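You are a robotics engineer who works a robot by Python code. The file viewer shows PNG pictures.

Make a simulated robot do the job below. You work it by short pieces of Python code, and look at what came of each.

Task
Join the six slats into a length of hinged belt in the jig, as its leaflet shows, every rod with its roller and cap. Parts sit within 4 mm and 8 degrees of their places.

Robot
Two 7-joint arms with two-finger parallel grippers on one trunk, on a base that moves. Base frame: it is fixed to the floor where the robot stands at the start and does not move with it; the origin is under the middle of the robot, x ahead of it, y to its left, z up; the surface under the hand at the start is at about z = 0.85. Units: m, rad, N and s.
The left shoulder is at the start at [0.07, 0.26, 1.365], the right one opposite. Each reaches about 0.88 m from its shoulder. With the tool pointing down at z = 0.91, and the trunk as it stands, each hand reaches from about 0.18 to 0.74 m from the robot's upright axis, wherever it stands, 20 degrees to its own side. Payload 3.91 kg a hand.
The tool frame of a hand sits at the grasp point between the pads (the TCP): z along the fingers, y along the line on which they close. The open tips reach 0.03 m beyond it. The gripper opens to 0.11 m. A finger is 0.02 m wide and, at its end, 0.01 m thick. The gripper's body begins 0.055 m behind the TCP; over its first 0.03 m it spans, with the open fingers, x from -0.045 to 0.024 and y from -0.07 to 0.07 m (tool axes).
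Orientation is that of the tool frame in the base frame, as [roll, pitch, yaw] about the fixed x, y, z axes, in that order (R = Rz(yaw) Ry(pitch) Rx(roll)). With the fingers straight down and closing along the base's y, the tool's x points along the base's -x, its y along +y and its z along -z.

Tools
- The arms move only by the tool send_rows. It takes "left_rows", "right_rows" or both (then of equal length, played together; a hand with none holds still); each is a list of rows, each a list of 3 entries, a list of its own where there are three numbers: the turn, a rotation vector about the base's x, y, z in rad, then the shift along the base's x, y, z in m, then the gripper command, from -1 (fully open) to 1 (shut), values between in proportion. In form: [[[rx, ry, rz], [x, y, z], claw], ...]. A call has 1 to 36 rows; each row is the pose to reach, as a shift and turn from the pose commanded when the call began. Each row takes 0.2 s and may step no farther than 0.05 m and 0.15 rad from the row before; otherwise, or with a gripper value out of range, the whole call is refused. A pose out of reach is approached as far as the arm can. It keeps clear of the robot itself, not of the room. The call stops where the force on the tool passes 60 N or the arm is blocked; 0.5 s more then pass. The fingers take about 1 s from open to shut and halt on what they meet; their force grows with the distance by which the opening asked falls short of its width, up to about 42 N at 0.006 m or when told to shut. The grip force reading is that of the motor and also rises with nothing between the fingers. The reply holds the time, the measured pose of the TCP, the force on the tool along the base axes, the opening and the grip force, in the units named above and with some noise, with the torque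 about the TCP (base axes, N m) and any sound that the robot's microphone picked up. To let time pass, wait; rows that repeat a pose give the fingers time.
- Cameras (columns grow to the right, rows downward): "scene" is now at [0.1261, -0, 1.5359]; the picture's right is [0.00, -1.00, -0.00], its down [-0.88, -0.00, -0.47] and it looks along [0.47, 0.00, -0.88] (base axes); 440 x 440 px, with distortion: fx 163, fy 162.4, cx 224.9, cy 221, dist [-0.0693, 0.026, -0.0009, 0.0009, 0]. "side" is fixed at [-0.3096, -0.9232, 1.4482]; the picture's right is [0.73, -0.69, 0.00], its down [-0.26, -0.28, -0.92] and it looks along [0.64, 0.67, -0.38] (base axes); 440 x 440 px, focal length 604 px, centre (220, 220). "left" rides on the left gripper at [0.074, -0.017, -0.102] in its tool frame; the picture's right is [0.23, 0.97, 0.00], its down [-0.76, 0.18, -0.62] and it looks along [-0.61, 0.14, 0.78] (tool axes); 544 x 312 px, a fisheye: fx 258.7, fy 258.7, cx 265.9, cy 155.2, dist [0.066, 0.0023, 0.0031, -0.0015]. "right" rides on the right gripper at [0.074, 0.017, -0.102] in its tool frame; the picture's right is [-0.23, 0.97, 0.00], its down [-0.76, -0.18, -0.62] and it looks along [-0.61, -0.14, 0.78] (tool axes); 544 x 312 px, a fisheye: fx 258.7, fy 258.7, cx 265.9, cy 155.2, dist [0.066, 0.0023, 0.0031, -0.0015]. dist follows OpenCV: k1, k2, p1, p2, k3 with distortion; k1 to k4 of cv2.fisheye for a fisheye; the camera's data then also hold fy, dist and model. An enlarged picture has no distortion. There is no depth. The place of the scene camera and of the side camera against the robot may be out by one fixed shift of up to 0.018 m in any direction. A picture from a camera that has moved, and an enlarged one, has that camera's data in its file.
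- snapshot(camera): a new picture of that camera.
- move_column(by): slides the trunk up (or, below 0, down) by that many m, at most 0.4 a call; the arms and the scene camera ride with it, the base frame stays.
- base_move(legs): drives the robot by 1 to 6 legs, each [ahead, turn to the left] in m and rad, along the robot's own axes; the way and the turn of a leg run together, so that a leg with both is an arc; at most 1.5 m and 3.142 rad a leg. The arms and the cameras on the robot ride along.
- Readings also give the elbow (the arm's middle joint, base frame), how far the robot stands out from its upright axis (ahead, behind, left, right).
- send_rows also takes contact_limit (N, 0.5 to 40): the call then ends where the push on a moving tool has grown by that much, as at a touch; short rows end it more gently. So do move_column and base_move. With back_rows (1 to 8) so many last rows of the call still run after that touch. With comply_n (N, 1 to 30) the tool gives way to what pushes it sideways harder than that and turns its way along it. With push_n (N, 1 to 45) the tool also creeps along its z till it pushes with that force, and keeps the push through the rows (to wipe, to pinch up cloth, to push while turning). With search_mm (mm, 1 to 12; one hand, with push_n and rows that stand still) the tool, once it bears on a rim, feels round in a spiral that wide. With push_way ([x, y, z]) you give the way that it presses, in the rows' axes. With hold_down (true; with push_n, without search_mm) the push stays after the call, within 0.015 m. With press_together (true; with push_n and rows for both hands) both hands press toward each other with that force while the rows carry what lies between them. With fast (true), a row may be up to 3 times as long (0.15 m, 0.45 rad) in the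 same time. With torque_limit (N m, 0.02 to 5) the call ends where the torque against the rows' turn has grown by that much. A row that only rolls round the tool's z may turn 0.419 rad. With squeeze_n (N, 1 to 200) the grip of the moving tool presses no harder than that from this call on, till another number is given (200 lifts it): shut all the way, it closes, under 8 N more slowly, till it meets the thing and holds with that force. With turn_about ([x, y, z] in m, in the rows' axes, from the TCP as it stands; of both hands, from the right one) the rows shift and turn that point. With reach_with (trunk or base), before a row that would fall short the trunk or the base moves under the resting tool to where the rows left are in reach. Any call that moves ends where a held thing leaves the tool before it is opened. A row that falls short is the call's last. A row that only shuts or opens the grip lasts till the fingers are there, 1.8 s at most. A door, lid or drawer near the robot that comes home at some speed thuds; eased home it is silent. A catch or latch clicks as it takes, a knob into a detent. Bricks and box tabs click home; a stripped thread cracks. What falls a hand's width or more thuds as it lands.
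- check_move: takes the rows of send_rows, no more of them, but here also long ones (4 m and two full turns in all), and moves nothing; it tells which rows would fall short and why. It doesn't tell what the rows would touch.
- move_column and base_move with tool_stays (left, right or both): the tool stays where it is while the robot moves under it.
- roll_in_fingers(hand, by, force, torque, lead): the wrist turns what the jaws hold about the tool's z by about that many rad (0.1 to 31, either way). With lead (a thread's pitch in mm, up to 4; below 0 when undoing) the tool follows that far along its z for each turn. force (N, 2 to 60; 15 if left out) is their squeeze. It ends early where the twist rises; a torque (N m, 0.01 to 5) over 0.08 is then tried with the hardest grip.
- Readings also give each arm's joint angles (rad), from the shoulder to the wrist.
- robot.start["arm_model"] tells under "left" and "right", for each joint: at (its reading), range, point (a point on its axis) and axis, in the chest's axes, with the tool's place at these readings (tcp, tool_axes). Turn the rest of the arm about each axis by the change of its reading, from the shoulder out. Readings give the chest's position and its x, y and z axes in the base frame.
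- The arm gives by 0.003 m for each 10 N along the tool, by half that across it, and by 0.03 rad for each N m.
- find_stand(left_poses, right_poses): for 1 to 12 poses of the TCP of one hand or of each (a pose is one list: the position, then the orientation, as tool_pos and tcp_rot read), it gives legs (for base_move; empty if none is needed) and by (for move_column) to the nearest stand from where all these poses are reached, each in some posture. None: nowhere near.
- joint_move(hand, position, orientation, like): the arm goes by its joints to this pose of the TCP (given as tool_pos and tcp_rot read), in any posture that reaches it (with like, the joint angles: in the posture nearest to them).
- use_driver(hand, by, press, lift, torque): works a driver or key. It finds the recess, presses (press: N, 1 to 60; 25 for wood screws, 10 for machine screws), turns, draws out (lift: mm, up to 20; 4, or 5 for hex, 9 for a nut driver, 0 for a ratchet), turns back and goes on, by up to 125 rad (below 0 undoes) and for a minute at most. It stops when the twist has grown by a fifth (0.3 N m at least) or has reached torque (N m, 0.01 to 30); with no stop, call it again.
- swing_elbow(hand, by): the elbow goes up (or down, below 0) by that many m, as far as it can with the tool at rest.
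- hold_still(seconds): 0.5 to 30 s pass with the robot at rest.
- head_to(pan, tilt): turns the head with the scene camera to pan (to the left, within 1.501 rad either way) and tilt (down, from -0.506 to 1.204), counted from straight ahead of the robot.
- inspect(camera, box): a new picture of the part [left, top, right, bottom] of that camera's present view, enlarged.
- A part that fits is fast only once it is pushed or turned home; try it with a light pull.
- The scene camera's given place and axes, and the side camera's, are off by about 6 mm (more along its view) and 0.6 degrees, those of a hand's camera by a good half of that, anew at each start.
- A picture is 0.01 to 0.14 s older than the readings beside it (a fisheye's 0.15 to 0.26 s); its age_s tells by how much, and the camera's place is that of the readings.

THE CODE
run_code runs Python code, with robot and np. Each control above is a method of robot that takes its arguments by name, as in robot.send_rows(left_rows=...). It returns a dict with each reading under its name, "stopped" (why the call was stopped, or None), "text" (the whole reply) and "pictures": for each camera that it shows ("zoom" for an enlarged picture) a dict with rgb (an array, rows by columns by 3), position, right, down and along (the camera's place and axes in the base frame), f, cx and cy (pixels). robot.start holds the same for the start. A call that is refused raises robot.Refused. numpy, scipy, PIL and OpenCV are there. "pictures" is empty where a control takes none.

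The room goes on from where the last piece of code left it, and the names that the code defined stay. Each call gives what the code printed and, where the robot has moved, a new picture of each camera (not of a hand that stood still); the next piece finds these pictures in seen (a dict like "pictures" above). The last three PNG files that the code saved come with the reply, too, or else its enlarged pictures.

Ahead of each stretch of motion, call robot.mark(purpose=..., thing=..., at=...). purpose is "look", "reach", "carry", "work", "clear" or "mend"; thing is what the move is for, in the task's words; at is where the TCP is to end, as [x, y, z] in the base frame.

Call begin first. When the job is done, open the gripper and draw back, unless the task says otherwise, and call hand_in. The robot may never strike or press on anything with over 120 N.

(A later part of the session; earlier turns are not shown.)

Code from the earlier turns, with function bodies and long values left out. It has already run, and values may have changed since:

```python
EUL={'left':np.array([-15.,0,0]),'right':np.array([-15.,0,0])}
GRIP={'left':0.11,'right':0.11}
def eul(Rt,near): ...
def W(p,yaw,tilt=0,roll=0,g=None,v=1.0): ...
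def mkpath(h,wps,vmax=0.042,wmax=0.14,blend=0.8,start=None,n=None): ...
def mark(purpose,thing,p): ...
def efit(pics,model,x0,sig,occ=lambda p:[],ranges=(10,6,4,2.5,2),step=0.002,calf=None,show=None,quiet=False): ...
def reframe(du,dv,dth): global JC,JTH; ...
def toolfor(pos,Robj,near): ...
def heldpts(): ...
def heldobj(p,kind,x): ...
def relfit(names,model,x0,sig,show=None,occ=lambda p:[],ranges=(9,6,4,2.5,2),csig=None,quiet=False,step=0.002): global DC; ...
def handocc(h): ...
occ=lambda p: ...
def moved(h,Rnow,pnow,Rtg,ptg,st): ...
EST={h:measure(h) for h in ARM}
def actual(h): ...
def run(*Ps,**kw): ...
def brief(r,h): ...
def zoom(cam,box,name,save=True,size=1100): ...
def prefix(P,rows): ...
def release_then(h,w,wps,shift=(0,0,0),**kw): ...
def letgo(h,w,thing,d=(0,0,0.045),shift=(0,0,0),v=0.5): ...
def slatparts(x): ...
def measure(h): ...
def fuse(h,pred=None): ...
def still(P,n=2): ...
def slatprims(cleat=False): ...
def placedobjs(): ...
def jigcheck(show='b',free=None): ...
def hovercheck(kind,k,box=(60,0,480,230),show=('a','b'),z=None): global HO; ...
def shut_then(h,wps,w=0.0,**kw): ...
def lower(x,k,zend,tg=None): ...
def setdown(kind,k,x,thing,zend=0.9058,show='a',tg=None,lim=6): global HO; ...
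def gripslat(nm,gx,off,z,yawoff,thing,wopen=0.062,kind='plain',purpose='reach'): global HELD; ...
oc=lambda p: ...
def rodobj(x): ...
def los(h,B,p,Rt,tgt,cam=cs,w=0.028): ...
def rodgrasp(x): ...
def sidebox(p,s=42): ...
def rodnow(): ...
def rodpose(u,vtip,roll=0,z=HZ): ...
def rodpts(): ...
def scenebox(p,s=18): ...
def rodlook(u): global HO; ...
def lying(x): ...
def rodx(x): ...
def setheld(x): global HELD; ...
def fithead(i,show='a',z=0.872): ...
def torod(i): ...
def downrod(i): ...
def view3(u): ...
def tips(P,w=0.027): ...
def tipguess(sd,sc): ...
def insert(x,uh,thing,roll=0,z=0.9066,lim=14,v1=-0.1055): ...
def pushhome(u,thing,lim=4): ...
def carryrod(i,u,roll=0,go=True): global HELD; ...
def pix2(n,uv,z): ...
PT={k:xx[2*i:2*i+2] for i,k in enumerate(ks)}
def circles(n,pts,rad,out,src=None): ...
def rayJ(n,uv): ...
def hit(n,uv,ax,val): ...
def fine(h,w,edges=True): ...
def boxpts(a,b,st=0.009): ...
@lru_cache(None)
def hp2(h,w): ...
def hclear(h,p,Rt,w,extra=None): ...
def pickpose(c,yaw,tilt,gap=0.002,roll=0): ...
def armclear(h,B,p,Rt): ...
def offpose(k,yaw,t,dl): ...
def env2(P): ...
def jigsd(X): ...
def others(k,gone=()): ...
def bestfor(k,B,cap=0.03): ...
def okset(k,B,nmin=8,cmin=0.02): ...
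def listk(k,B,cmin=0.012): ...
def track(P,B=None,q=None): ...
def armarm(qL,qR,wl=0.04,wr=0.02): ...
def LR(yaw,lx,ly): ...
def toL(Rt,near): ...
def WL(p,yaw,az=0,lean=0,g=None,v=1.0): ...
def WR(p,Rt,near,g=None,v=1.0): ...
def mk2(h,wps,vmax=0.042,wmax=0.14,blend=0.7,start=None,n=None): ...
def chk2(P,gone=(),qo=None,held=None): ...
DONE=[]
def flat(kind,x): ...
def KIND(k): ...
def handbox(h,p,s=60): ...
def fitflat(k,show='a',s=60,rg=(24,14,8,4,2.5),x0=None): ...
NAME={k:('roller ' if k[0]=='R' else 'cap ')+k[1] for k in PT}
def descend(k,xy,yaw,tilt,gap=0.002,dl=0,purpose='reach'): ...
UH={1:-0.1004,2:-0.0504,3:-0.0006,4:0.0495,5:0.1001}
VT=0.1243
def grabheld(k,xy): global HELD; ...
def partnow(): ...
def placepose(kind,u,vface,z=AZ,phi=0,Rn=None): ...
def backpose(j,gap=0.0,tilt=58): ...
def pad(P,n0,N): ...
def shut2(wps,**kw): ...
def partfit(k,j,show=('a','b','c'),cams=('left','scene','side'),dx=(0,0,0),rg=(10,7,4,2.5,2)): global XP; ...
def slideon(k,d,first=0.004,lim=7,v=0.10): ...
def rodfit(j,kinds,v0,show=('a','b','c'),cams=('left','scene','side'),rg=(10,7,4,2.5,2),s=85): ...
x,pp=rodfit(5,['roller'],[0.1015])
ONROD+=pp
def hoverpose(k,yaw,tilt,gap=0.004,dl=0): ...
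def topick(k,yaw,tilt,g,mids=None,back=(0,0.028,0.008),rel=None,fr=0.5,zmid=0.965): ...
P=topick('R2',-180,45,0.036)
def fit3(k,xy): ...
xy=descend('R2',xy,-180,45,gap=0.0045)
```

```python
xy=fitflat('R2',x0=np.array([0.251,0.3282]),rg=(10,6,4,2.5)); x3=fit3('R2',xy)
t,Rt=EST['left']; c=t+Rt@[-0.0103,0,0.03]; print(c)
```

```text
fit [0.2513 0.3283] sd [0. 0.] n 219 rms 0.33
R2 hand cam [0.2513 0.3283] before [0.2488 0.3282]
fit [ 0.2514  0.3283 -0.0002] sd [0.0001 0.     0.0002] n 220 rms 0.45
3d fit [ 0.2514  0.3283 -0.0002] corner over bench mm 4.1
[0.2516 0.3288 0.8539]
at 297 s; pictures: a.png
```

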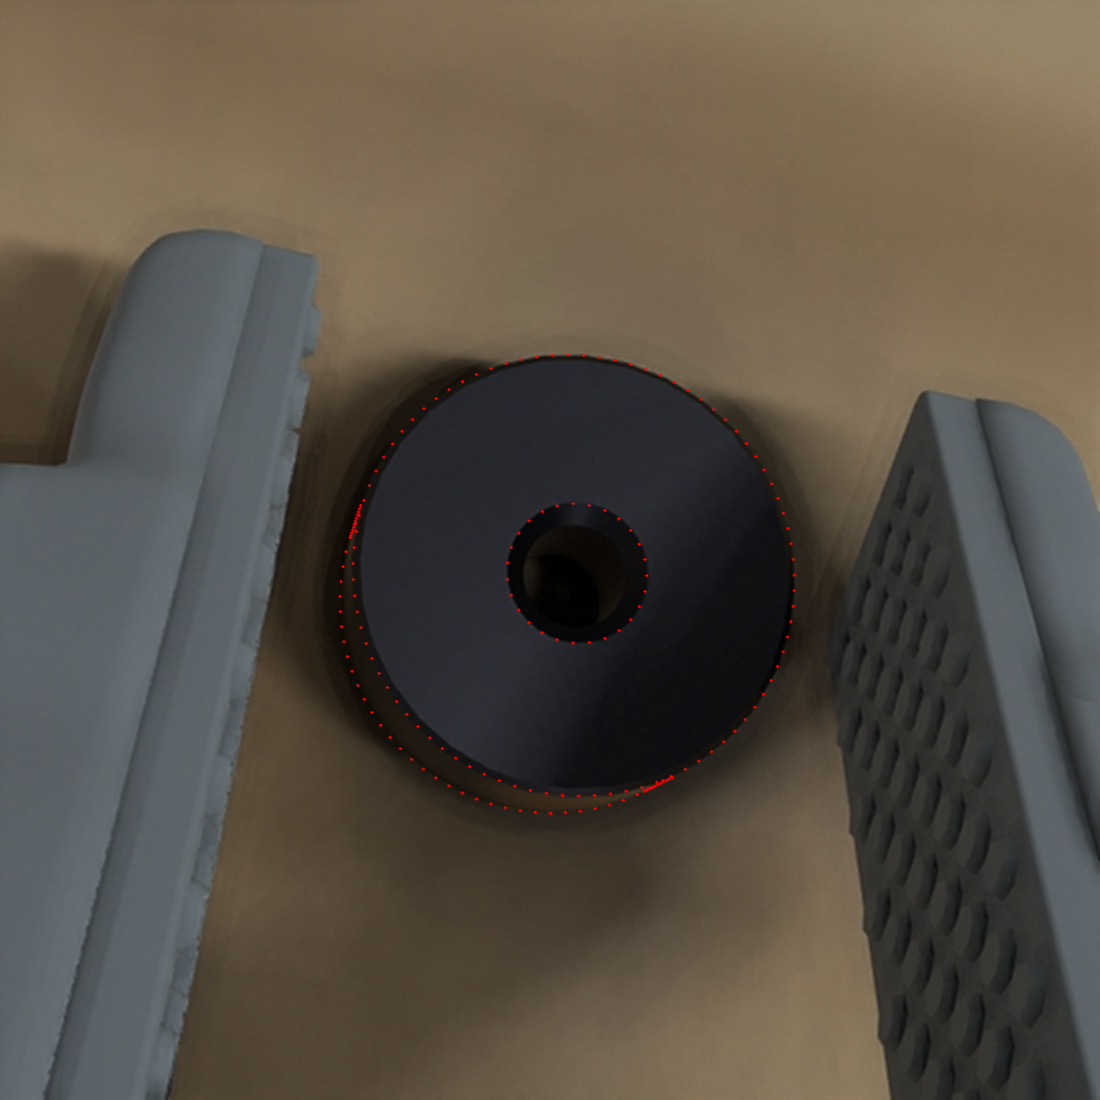

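```python
def carry(k,j,xy,d1=(-0.025,-0.03),zmid=0.955,fr=0.5,mids=None,gapv=0.008,du=0.001):
    grabheld(k,xy); p0,R0=EST['left']; y0=EUL['left'][0]; pp_,Rp=placepose(KIND(k),UH[j]+du,VT+gapv)
    a=WR(p0+[0,0,0.034],R0,y0,v=0.45); b=WR(p0+[d1[0],d1[1],0.046],R0,y0,v=0.22); c=WR(pp_+[0,0.02,0.008],Rp,-90,v=0.9); d=WR(pp_,Rp,-90,v=0.3)
    if mids is None:
        m=dict(x=b['x']*(1-fr)+c['x']*fr,g=None,v=1.0); m['x'][2]=zmid; mids=[m]
    return still(shut2([a,b]+mids+[c,d]),2)
def backpath(j,gap=0.0005,off=0.012):
    p0,R0=EST['right']; pb,Rb=backpose(j,gap)
    return mkpath('right',[W(p0+[0,-off,0.002],*EUL['right'],v=0.3),W(pb+[0,-off,0.002],270,58,0,v=0.5),W(pb,270,58,0,v=0.15)],blend=0.5)
PL=carry('R2',4,xy); PRt=backpath(4); N=len(PL['Y']); PRt=pad(PRt,N-len(PRt['Y'])-4,N); print(N,len(PRt['Y']))
q=chk2(PL,gone=DONE+['R2']); q2=chk2(PRt,gone=DONE+['R2']); print(np.round(PL['Y'],3))
```

```text
held [-0.0092  0.      0.0285] [ 0.7075  0.     -0.7067]
29 29
left rows 29 nmin 12 3 hand 23.2 jig 26 arm 50 jig 6 arms 327 j7 -2.04..-0.27 | every row is in reach
right rows 29 nmin 20 0 hand -1.7 jig 24 arm 29 leaf 0 arms 303 j7 -2.28..-2.26 | every row is in reach
[[   0.238    0.329    0.882 -179.695   45.034    0.149    0.   ]
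 [   0.238    0.329    0.888 -179.695   45.034    0.149    0.   ]
 [   0.237    0.329    0.902 -179.695   45.034    0.149    0.   ]
 [   0.235    0.326    0.914 -179.695   45.034    0.149    0.   ]
 [   0.231    0.321    0.919 -179.695   45.034    0.149    0.   ]
 [   0.226    0.314    0.922 -179.695   45.034    0.149    0.   ]
 [   0.22     0.308    0.925 -179.656   45.023    0.186    0.   ]
 [   0.214    0.301    0.928 -178.471   44.651    1.339    0.   ]
 [   0.206    0.294    0.931 -173.408   42.749    6.209    0.   ]
 [   0.196    0.287    0.934 -165.919   38.848   13.178    0.   ]
 [   0.186    0.28     0.937 -159.054   33.819   19.192    0.   ]
 [   0.176    0.273    0.941 -153.237   28.143   23.821    0.   ]
 [   0.165    0.266    0.944 -148.244   22.01    27.247    0.   ]
 [   0.155    0.258    0.947 -143.851   15.563   29.634    0.   ]
 [   0.145    0.251    0.951 -139.856    8.917   31.111    0.   ]
 [   0.135    0.244    0.953 -136.078    2.164   31.755    0.   ]
 [   0.125    0.237    0.952 -132.351   -4.614   31.605    0.   ]
 [   0.114    0.23     0.949 -128.512  -11.336   30.651    0.   ]
 [   0.104    0.223    0.946 -124.389  -17.916   28.841    0.   ]
 [   0.094    0.215    0.942 -119.796  -24.257   26.079    0.   ]
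 [   0.084    0.208    0.939 -114.522  -30.233   22.222    0.   ]
 [   0.074    0.201    0.936 -108.34   -35.686   17.096    0.   ]
 [   0.063    0.194    0.932 -101.091  -40.382   10.577    0.   ]
 [   0.055    0.186    0.928  -93.988  -43.621    3.864    0.   ]
 [   0.051    0.177    0.925  -90.486  -44.818    0.474    0.   ]
 [   0.051    0.168    0.921  -90.001  -44.965    0.001    0.   ]
 [   0.05     0.165    0.92   -90.     -44.965   -0.       0.   ]
 [   0.05     0.165    0.92   -90.     -44.965   -0.       0.   ]
 [   0.05     0.165    0.92   -90.     -44.965   -0.       0.   ]]
at 297 s; pictures: scene, side
```

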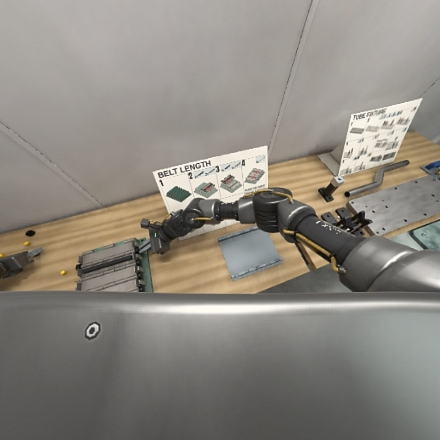

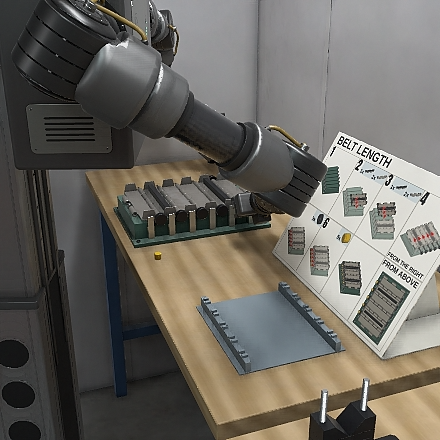

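```python
mark('carry','roller 2',PL['Y'][-1,:3]); r=run(PL,PRt)
if not r['stopped']: x=partfit('R2',4)
```

```text
t=302.9 stop: None F [-0.3 -0.1  0.6] T [-0.01 -0.    0.04] w 0.0264 gf 42.2 q [ 0.85  1.67 -2.12  1.58 -0.03  0.81  0.39] elb [-0.049  0.276  1.352] zc 1.354 []
  at [0.0514 0.1678 0.9197] [-89.91 -44.81  -0.26] innov [ 0.9  3.1 -0.1  0.2  0.2 -0.1] to go mm [-0.9 -3.1  0.1]
 t=302.9 stop: None F [-0.1 -0.8 -0.5] T [ 0.02  0.02 -0.05] w 0.0069 gf 0.4 q [ 0.92 -0.18 -1.82  1.34 -0.39 -0.03 -2.27] elb [-0.027 -0.581  1.122] zc 1.354 []
  at [ 0.0499 -0.1416  0.9135] [269.92  58.21  -0.03] innov [ 0.4  0.6  0.2  0.2  0.  -0.1] to go mm [-0.4 -0.6 -0.2]
pred [0.0513 0.1411 0.906  0.098  0.1598]
rel [ 0.0496  0.1396  0.906  -1.3399  0.6981  0.0494 -0.0005] dcam {'left': [-3.4, -0.7, 2.1, -2.3, 8.1, -1.2], 'scene': [0.0, -1.5, -1.8, -1.2, 1.7, -1.1], 'side': [0.4, 0.4, -0.2, 0.4, -0.1, -0.9]}
face v 0.1339  du 0.1 dz -0.1 mm
at 303 s; pictures: scene, right, left, side, a.png, b.png, c.png
```

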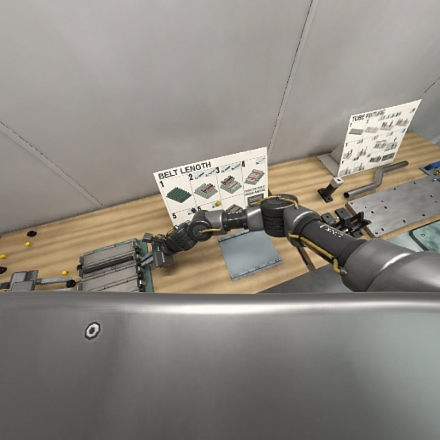

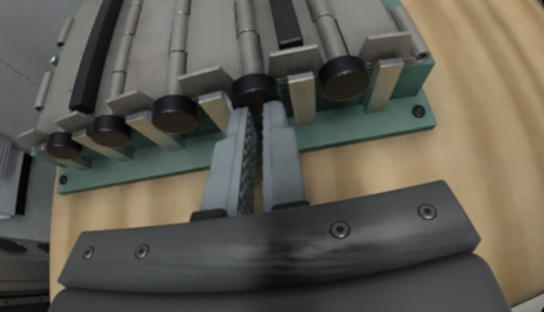

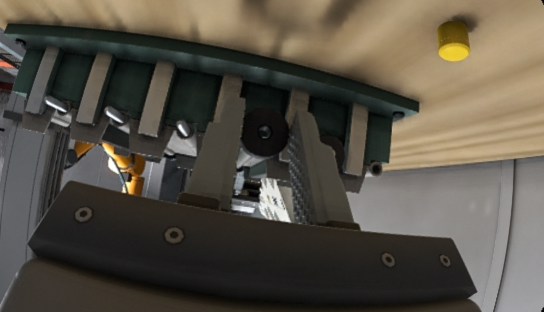

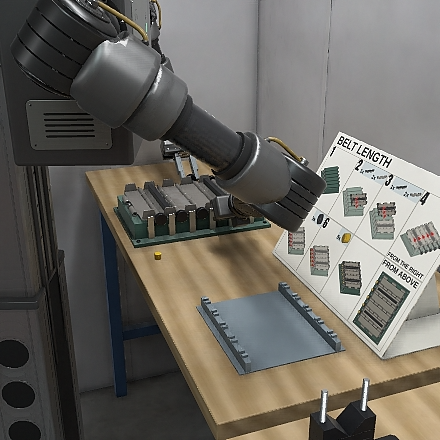

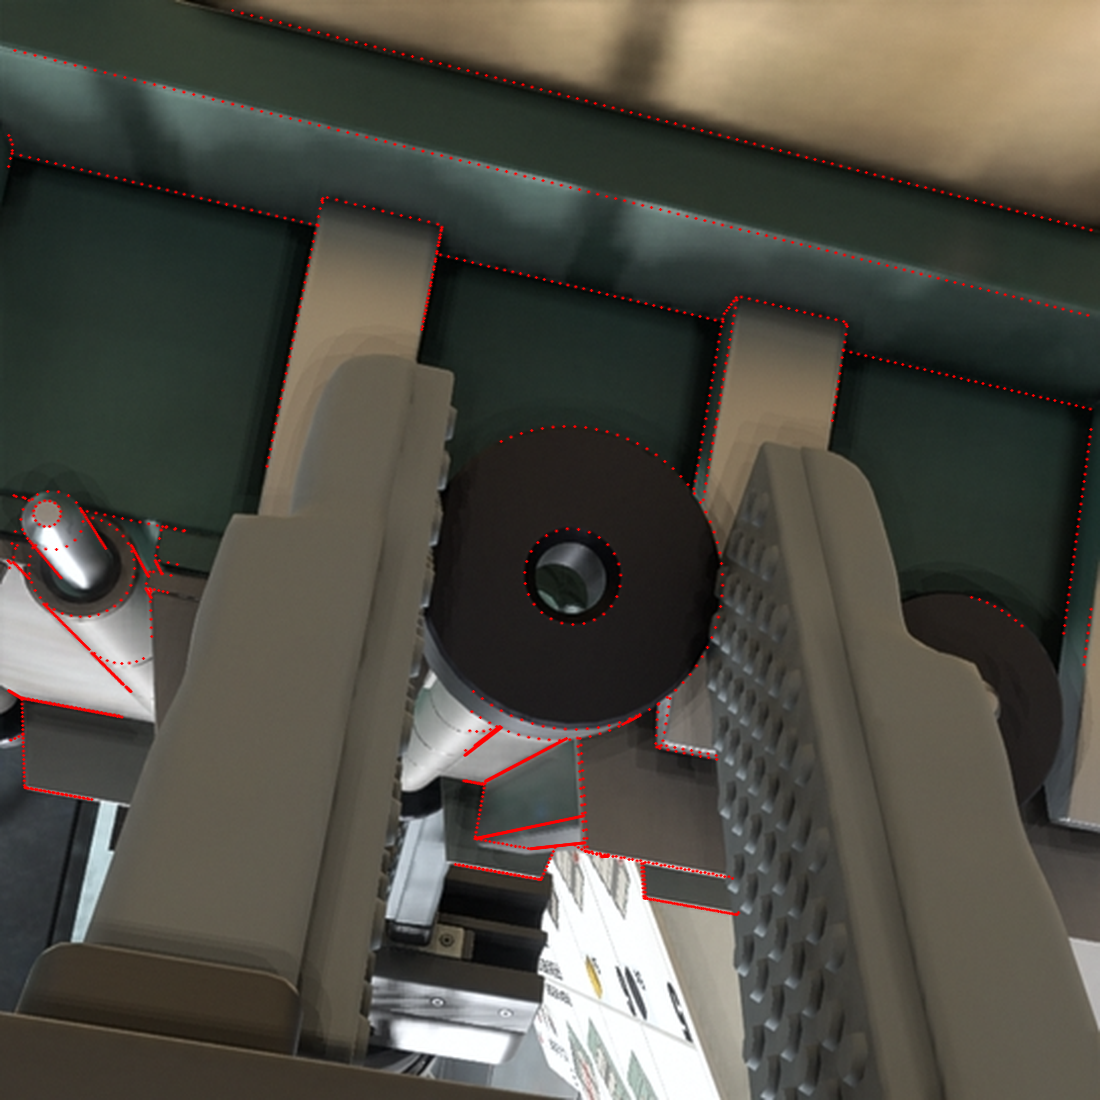

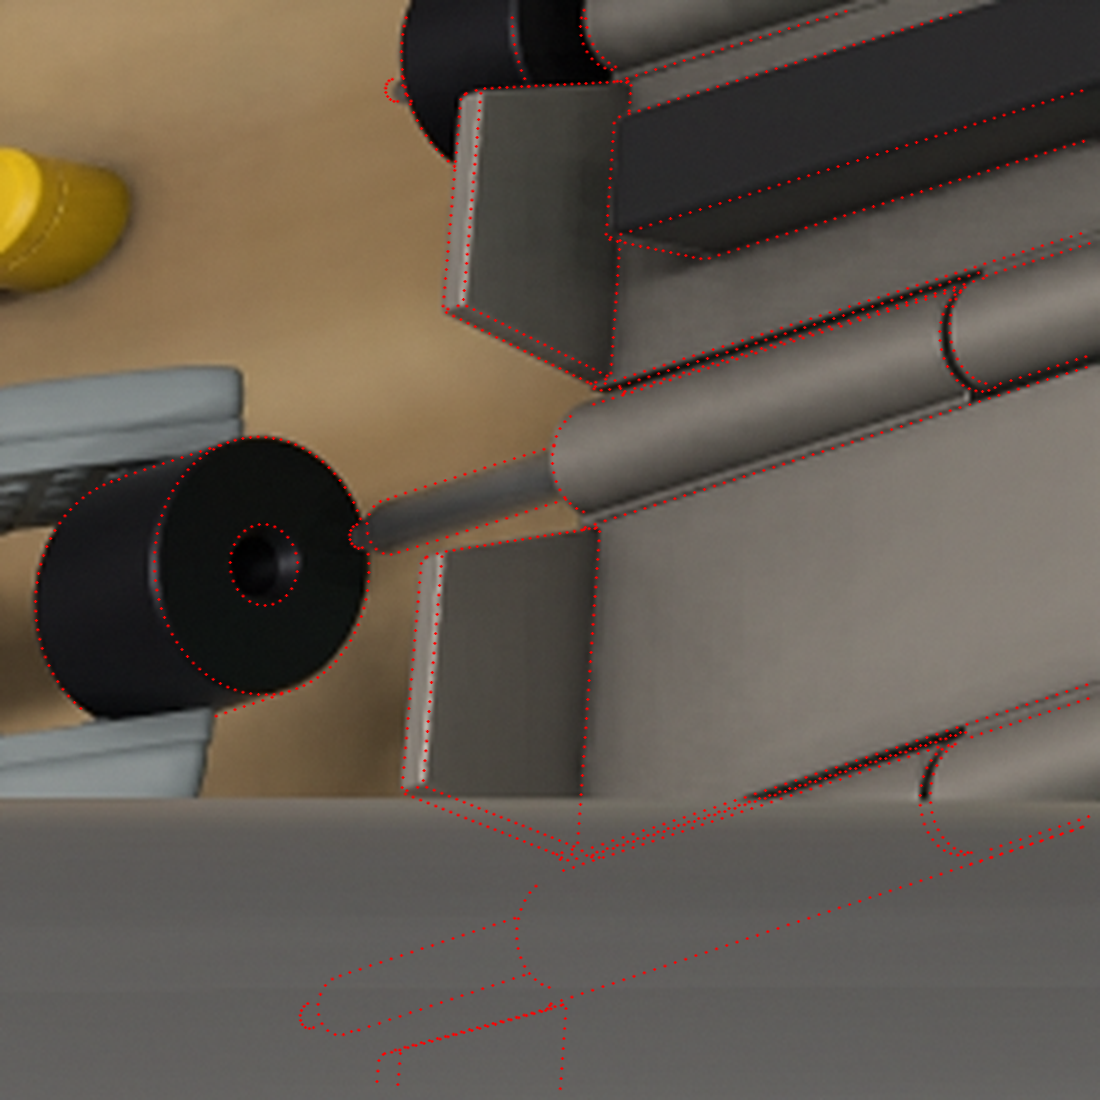

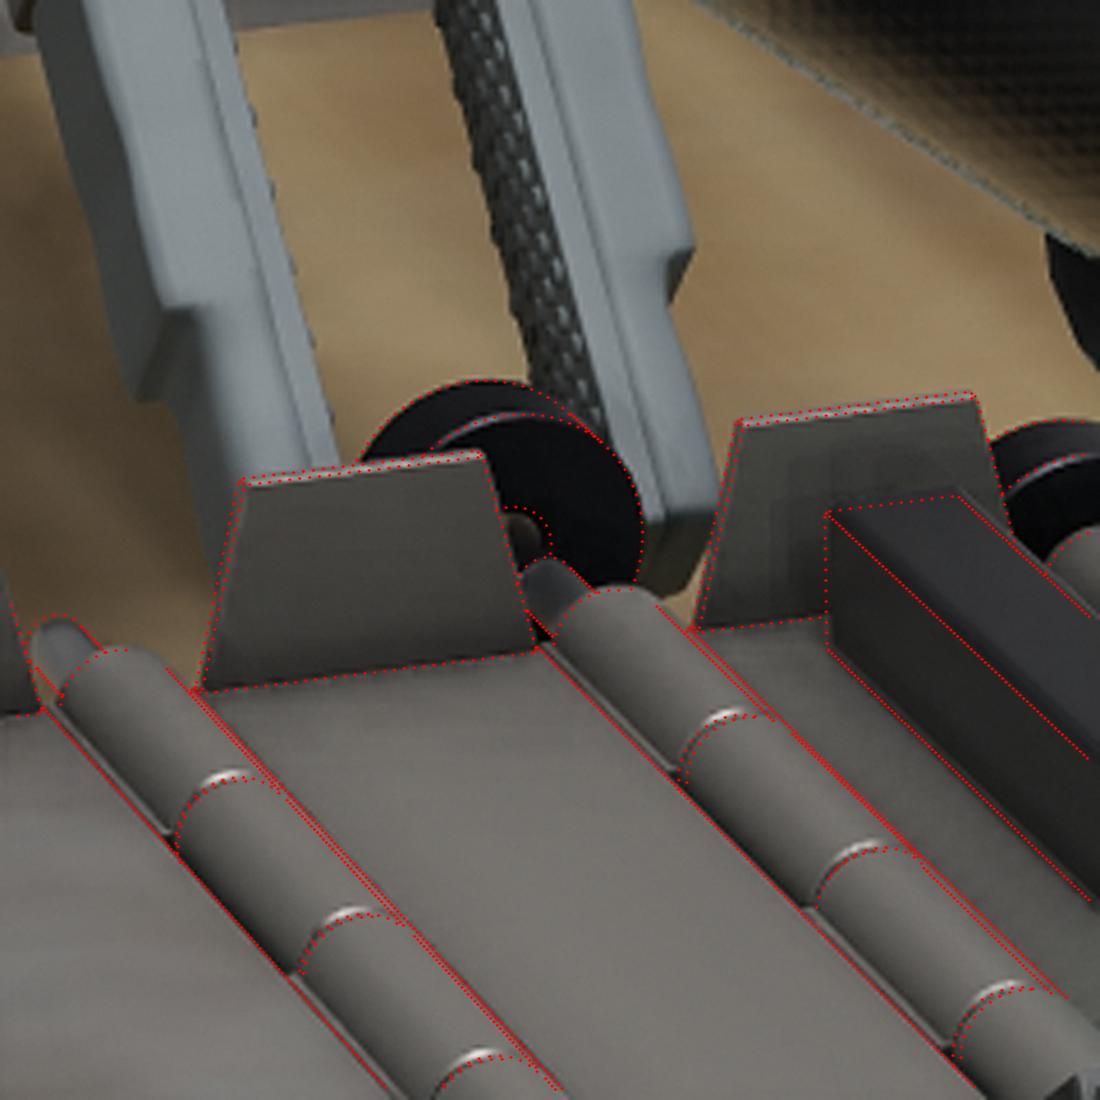

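```python
r=slideon('R2',[-0.0001,-0.0318,-0.0003],first=0.005,lim=5,v=0.11); print(r['text'][:330])
x=partfit('R2',4,dx=(-0.002,-0.0015,-0.0005))
```

```text
 t=305.2 stop: None F [0.6 3.2 1.4] T [ 0.02 -0.01 -0.02] w 0.0264 gf 41.9 q [ 0.85  1.68 -2.09  1.67 -0.06  0.71  0.39] elb [-0.047  0.275  1.352] zc 1.354 []
  at [0.0502 0.1363 0.9194] [-89.91 -44.81  -0.15] innov [-1.2  0.3  0.   0.  -0.1  0.1] to go mm [ 1.2 -0.3  0. ]
clock: 305.2
left_tool_pos: [0.6993, 0.2684, 0.9194]
left_tcp_rot: [-3.139, 0.782, 1.173]
left_contact_force: [1.8, 2.7, 1.4]
left_mean force: [1.8, 2.6, 1.4]
left_wrist_torque: [0.01, -0.02, -0.02]
left_grip_width: 0.0264
left_finger_force: 41.9
left_joint angles: [0.85, 1.676, -2.094, 1.674, -0.059, 0.712, 0.391]
left_elbow: [
pred [0.0481 0.1081 0.9052 0.017  0.16  ]
rel [ 0.0492  0.1097  0.9055 -0.0101  1.182   0.0491 -0.0002] dcam {'left': [-1.9, -0.5, 0.7, -0.2, 6.2, 1.8], 'scene': [1.0, -1.7, -4.4, -0.1, 2.7, -1.8], 'side': [-0.2, 0.8, -0.5, 0.6, 0.3, -0.3]}
face v 0.1040  du 0.1 dz -0.6 mm
at 305 s; pictures: scene, left, side, a.png, b.png, c.png
```

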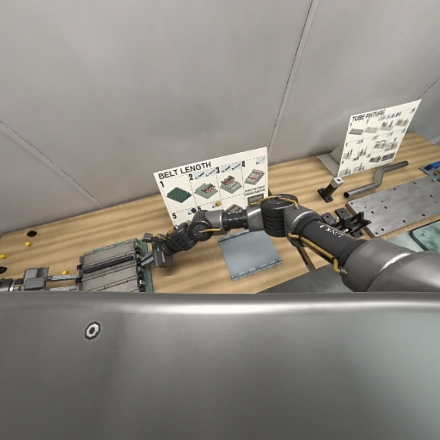

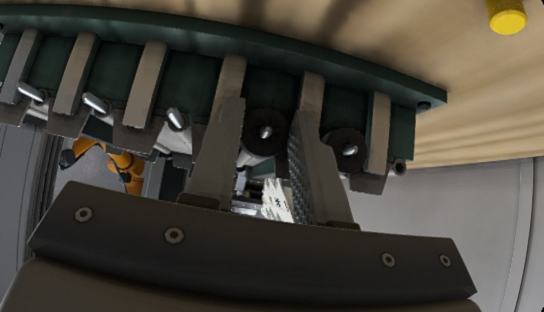

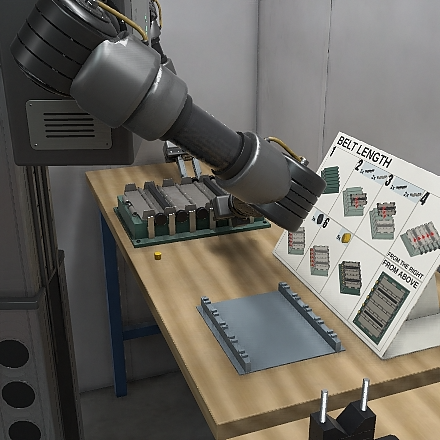

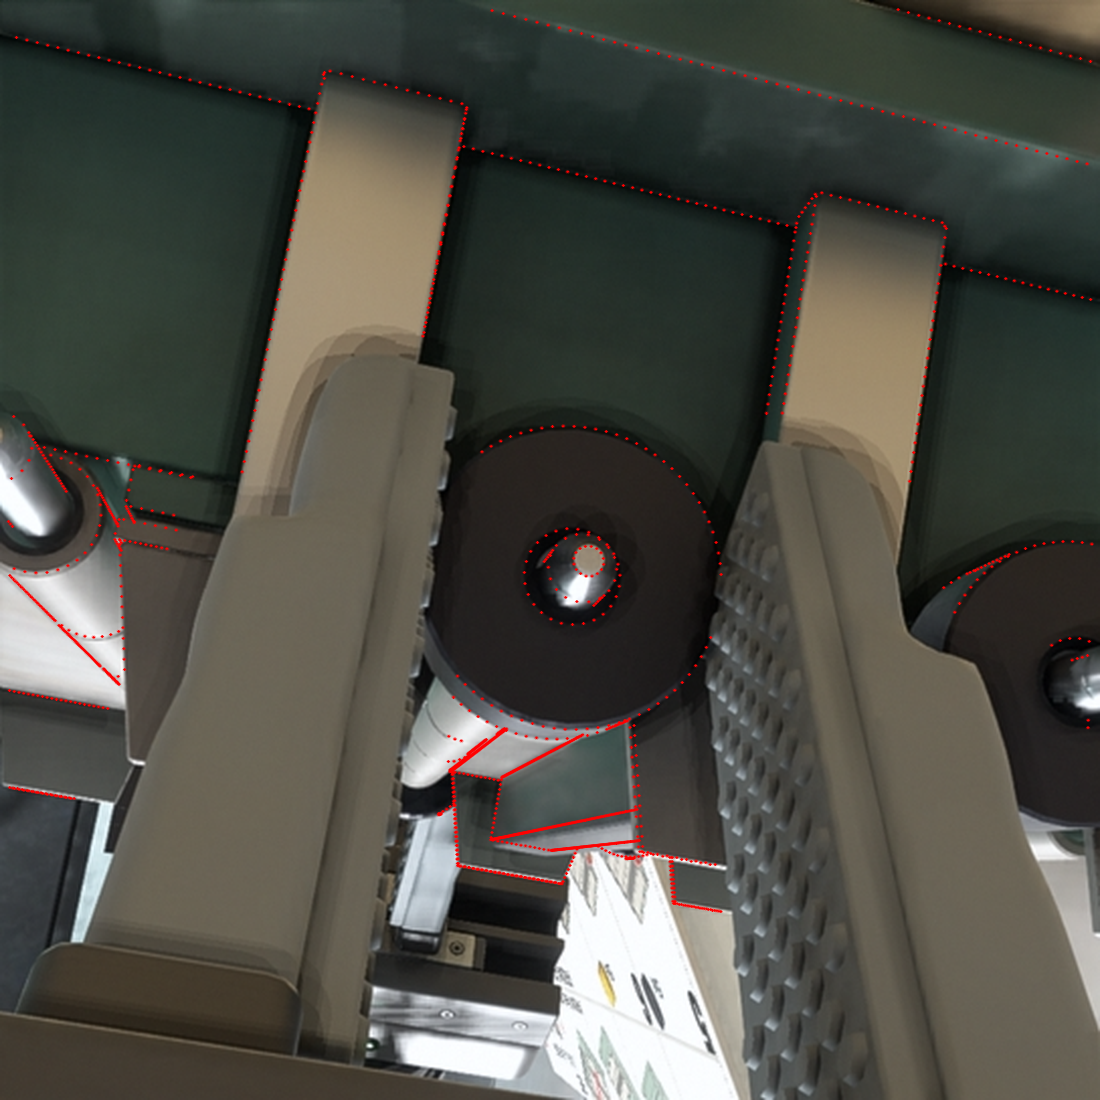

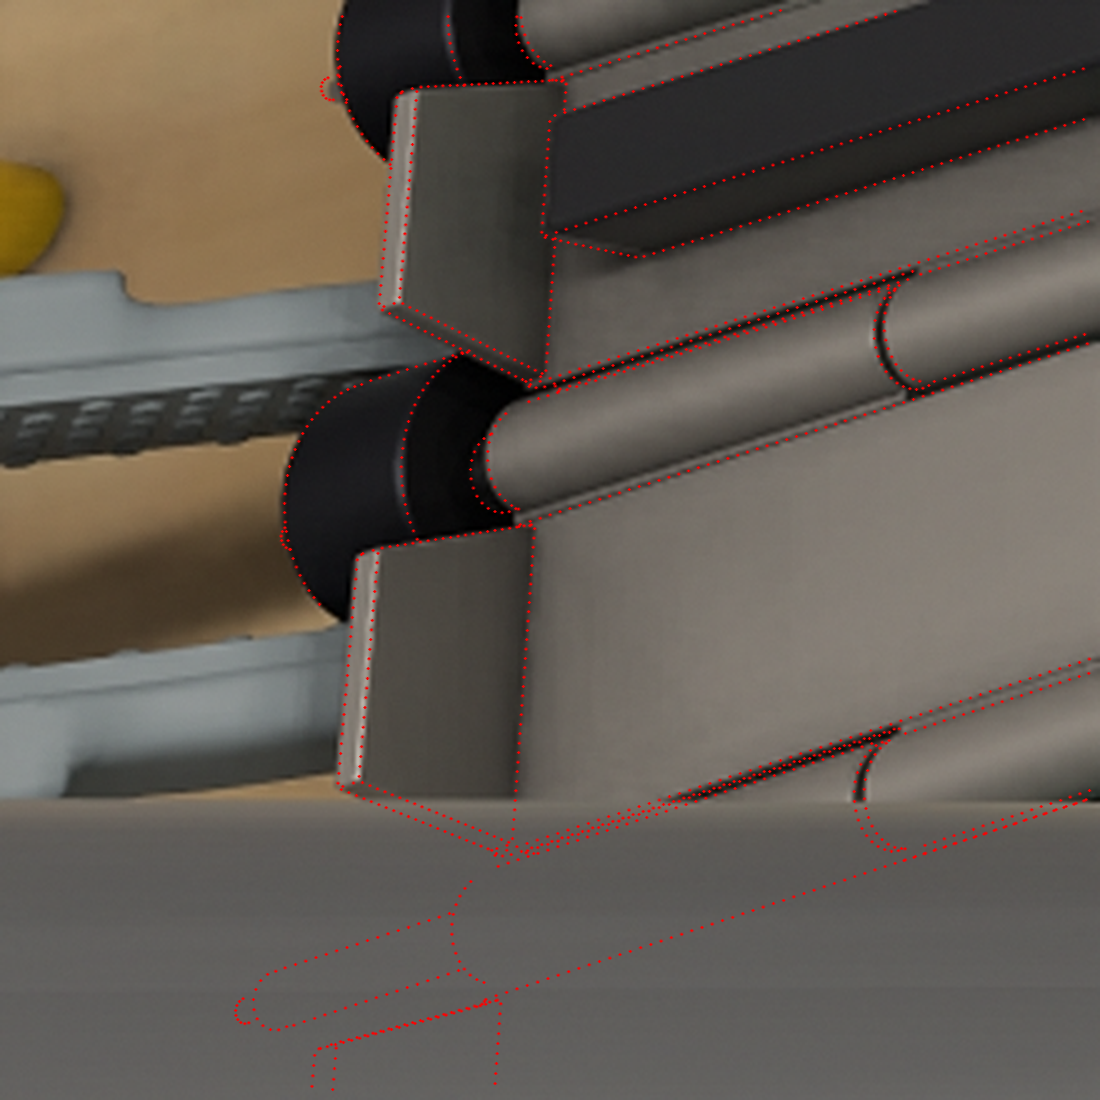

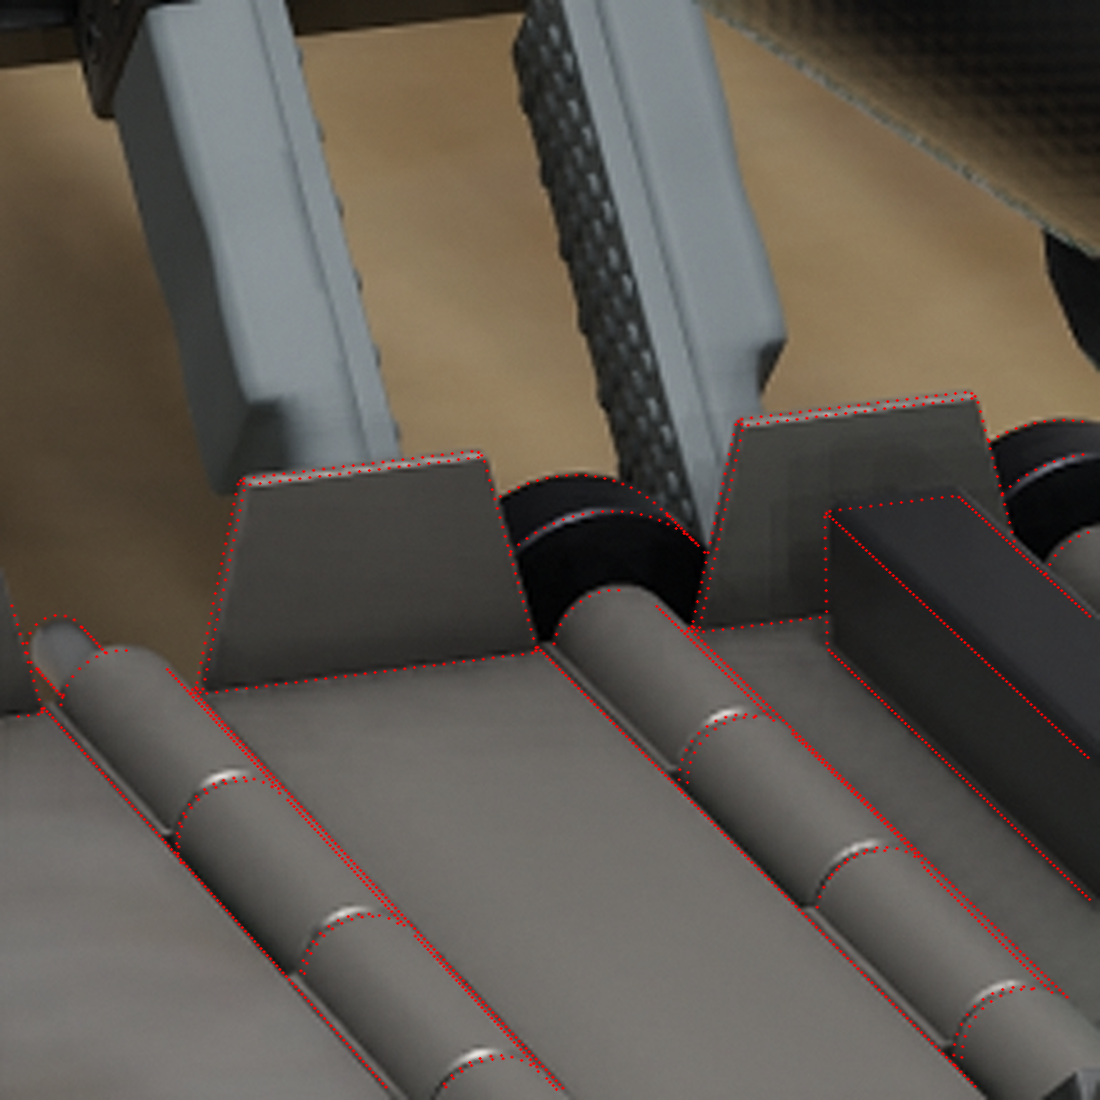

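```python
def nudge(k,fin,back=0.011,du=0,dz=0,w0=0.032):
    p0,R0=EST['left']; e=EUL['left'].copy(); q=lambda dv,w:np.r_[p0+[du,dv,dz],e,w]
    Y=[np.r_[p0,e,w0]]+[q(dv,w0) for dv in(back*0.45,back*0.9,back)]+[q(back,0.013)]+[q(dv,0.013) for dv in np.r_[np.linspace(back,fin,5)[1:],fin,fin]]
    P=dict(h='left',p0=p0,R0=R0,Y=np.array(Y)); mark('work',NAME[k],P['Y'][-1,:3]); return run(P,contact_limit=6)
r=nudge('R2',0.0035,du=0.0003,dz=0.0003); x,pp=rodfit(4,['roller'],[0.1015])
```

```text
t=306.6 stop: stopped in row 1 (left hand): the force on the tool changed by as much as was asked; the commanded pose now lies on the row's line, as far along as the tool got F [-0.3  0.4  0.1] T [-0.01 -0.09  0.  ] w 0.0285 gf 0.1 q [ 0.85  1.67 -2.1   1.67 -0.05  0.72  0.39] elb [-0.048  0.276  1.349] zc 1.354 []
  at [0.0514 0.1363 0.9194] [-90.03 -44.92  -0.03] innov [0. 0. 0. 0. 0. 0.] to go mm [-0.9  3.5  0.3]
rel [0.0496 0.9058 0.1039] dcam {'left': [-2.5, -1.0, 0.1, -3.1, 7.6, 2.2], 'scene': [-0.2, -1.2, -2.8, -0.3, 2.4, -1.3], 'side': [-0.1, 0.8, -0.3, 0.5, 0.2, -0.3]}
at 307 s; pictures: scene, side, a.png, b.png, c.png
```

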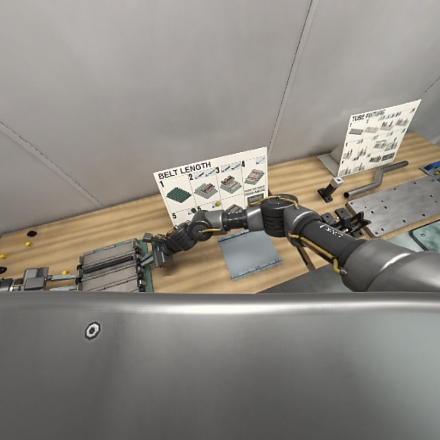

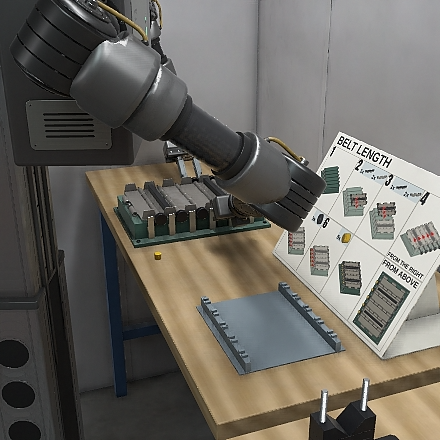

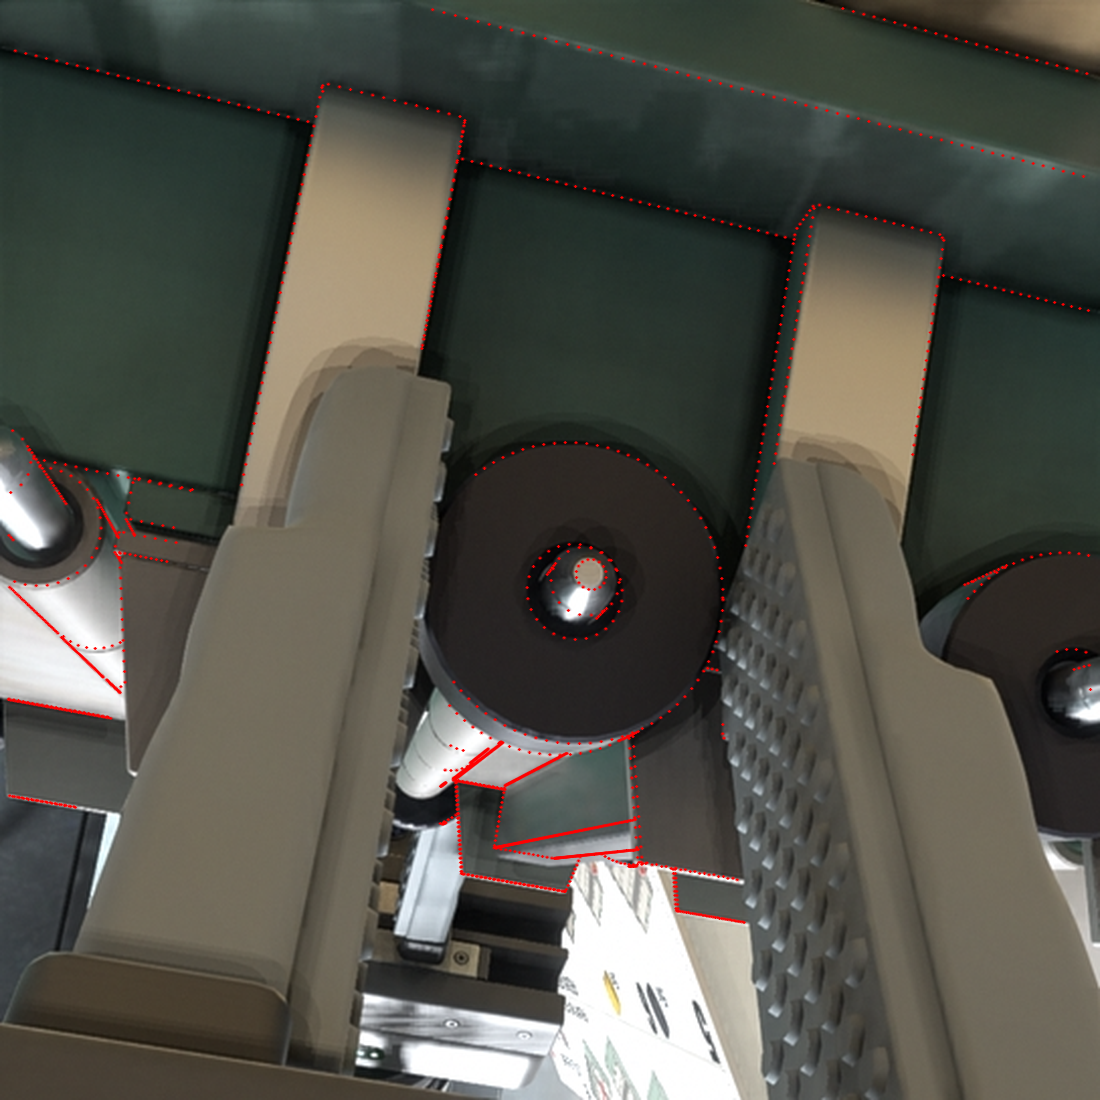

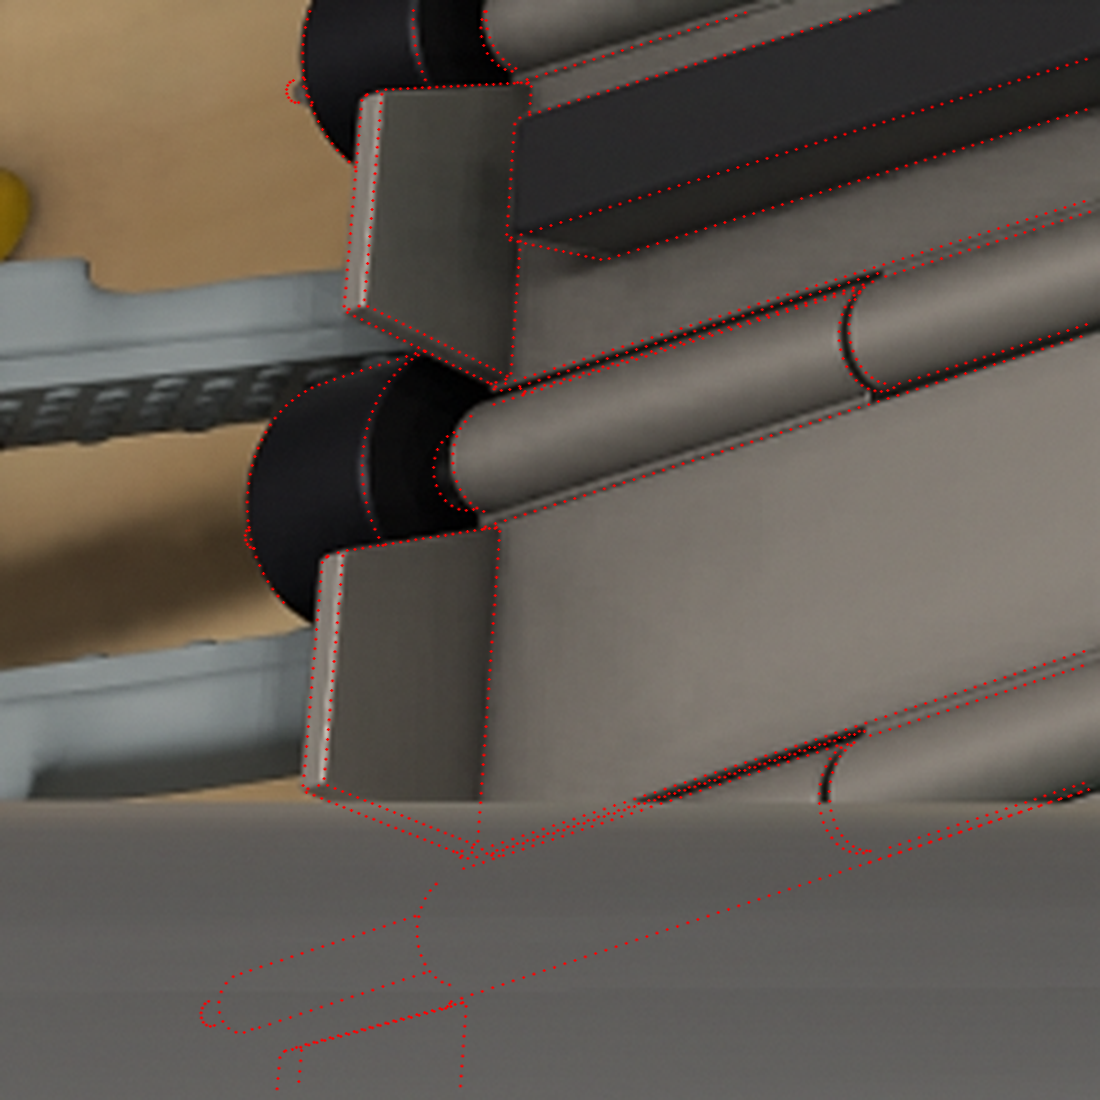

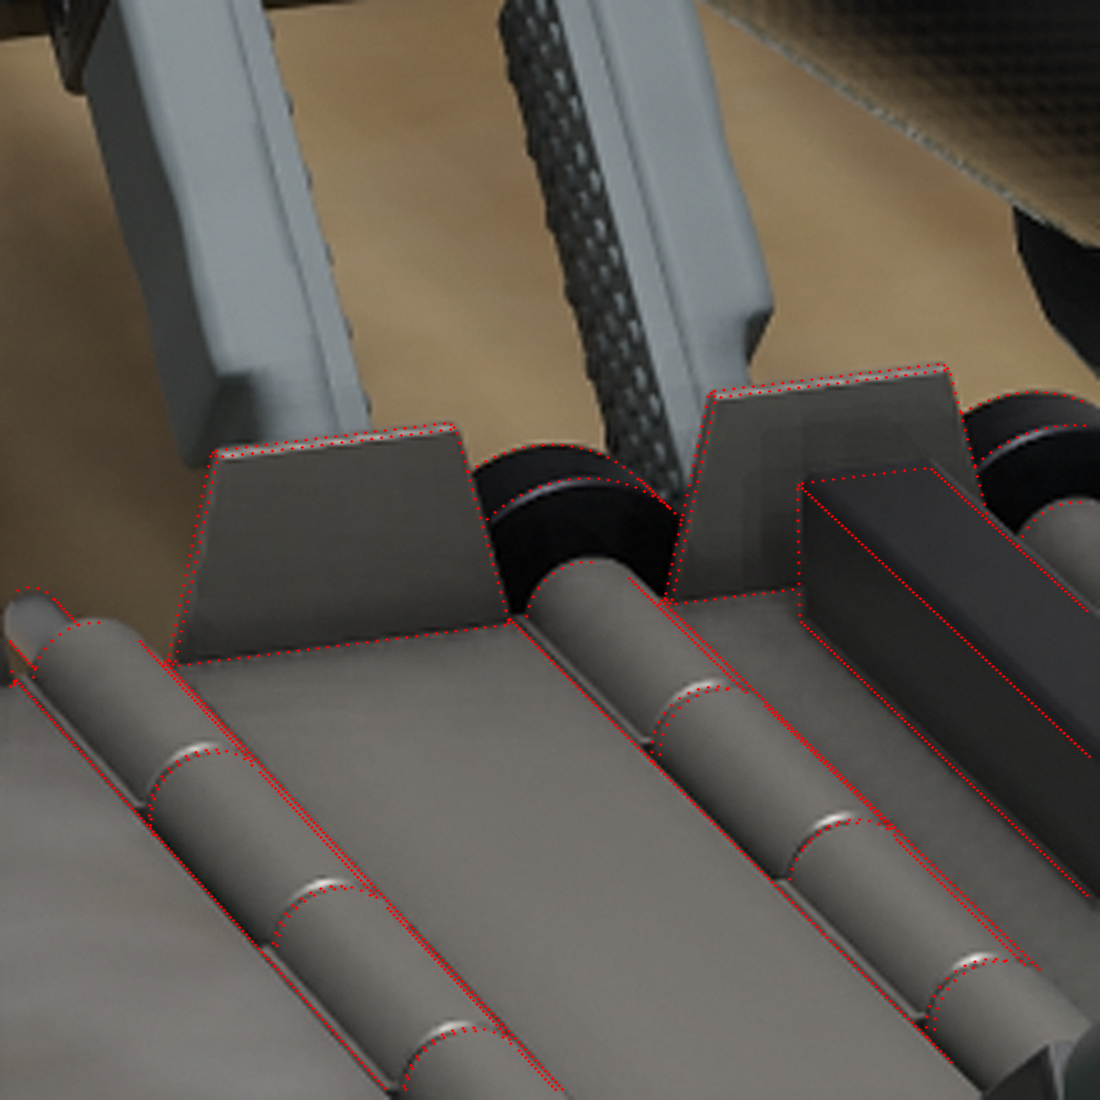

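```python
def nudge(k,fin,back=0.011,du=0,dz=0,w0=0.032,pre=0.0012):
    p0,R0=EST['left']; e=EUL['left'].copy(); q=lambda dv,w:np.r_[p0+[du,dv,dz],e,w]
    Y=[q(pre,w0),q(pre,w0)]+[q(dv,w0) for dv in(back*0.5,back*0.9,back)]+[q(back,0.013)]+[q(dv,0.013) for dv in np.r_[np.linspace(back,fin,5)[1:],fin,fin]]
    P=dict(h='left',p0=p0,R0=R0,Y=np.array(Y)); mark('work',NAME[k],P['Y'][-1,:3]); return run(P,contact_limit=7)
r=nudge('R2',0.0032,du=0.0,dz=0.0); x,pp=rodfit(4,['roller'],[0.1015])
```

```text
t=308.0 stop: stopped in row 4 (left hand): the force on the tool changed by as much as was asked; the commanded pose now lies on the row's line, as far along as the tool got F [ 1.2 -0.3  0.9] T [-0.08 -0.07 -0.08] w 0.0285 gf 0.1 q [ 0.84  1.67 -2.09  1.67 -0.06  0.72  0.39] elb [-0.047  0.274  1.347] zc 1.354 []
  at [0.0515 0.1363 0.9194] [-90.14 -45.09  -0.09] innov [0. 0. 0. 0. 0. 0.] to go mm [-0.1  3.2  0. ]
rel [0.0496 0.9058 0.1039] dcam {'left': [-2.4, -0.8, 0.1, -0.8, 7.2, 1.4], 'scene': [-0.2, -1.3, -2.8, -0.3, 2.4, -1.3], 'side': [-0.1, 0.8, -0.3, 0.5, 0.2, -0.3]}
at 309 s; pictures: scene, side, a.png, b.png, c.png
```

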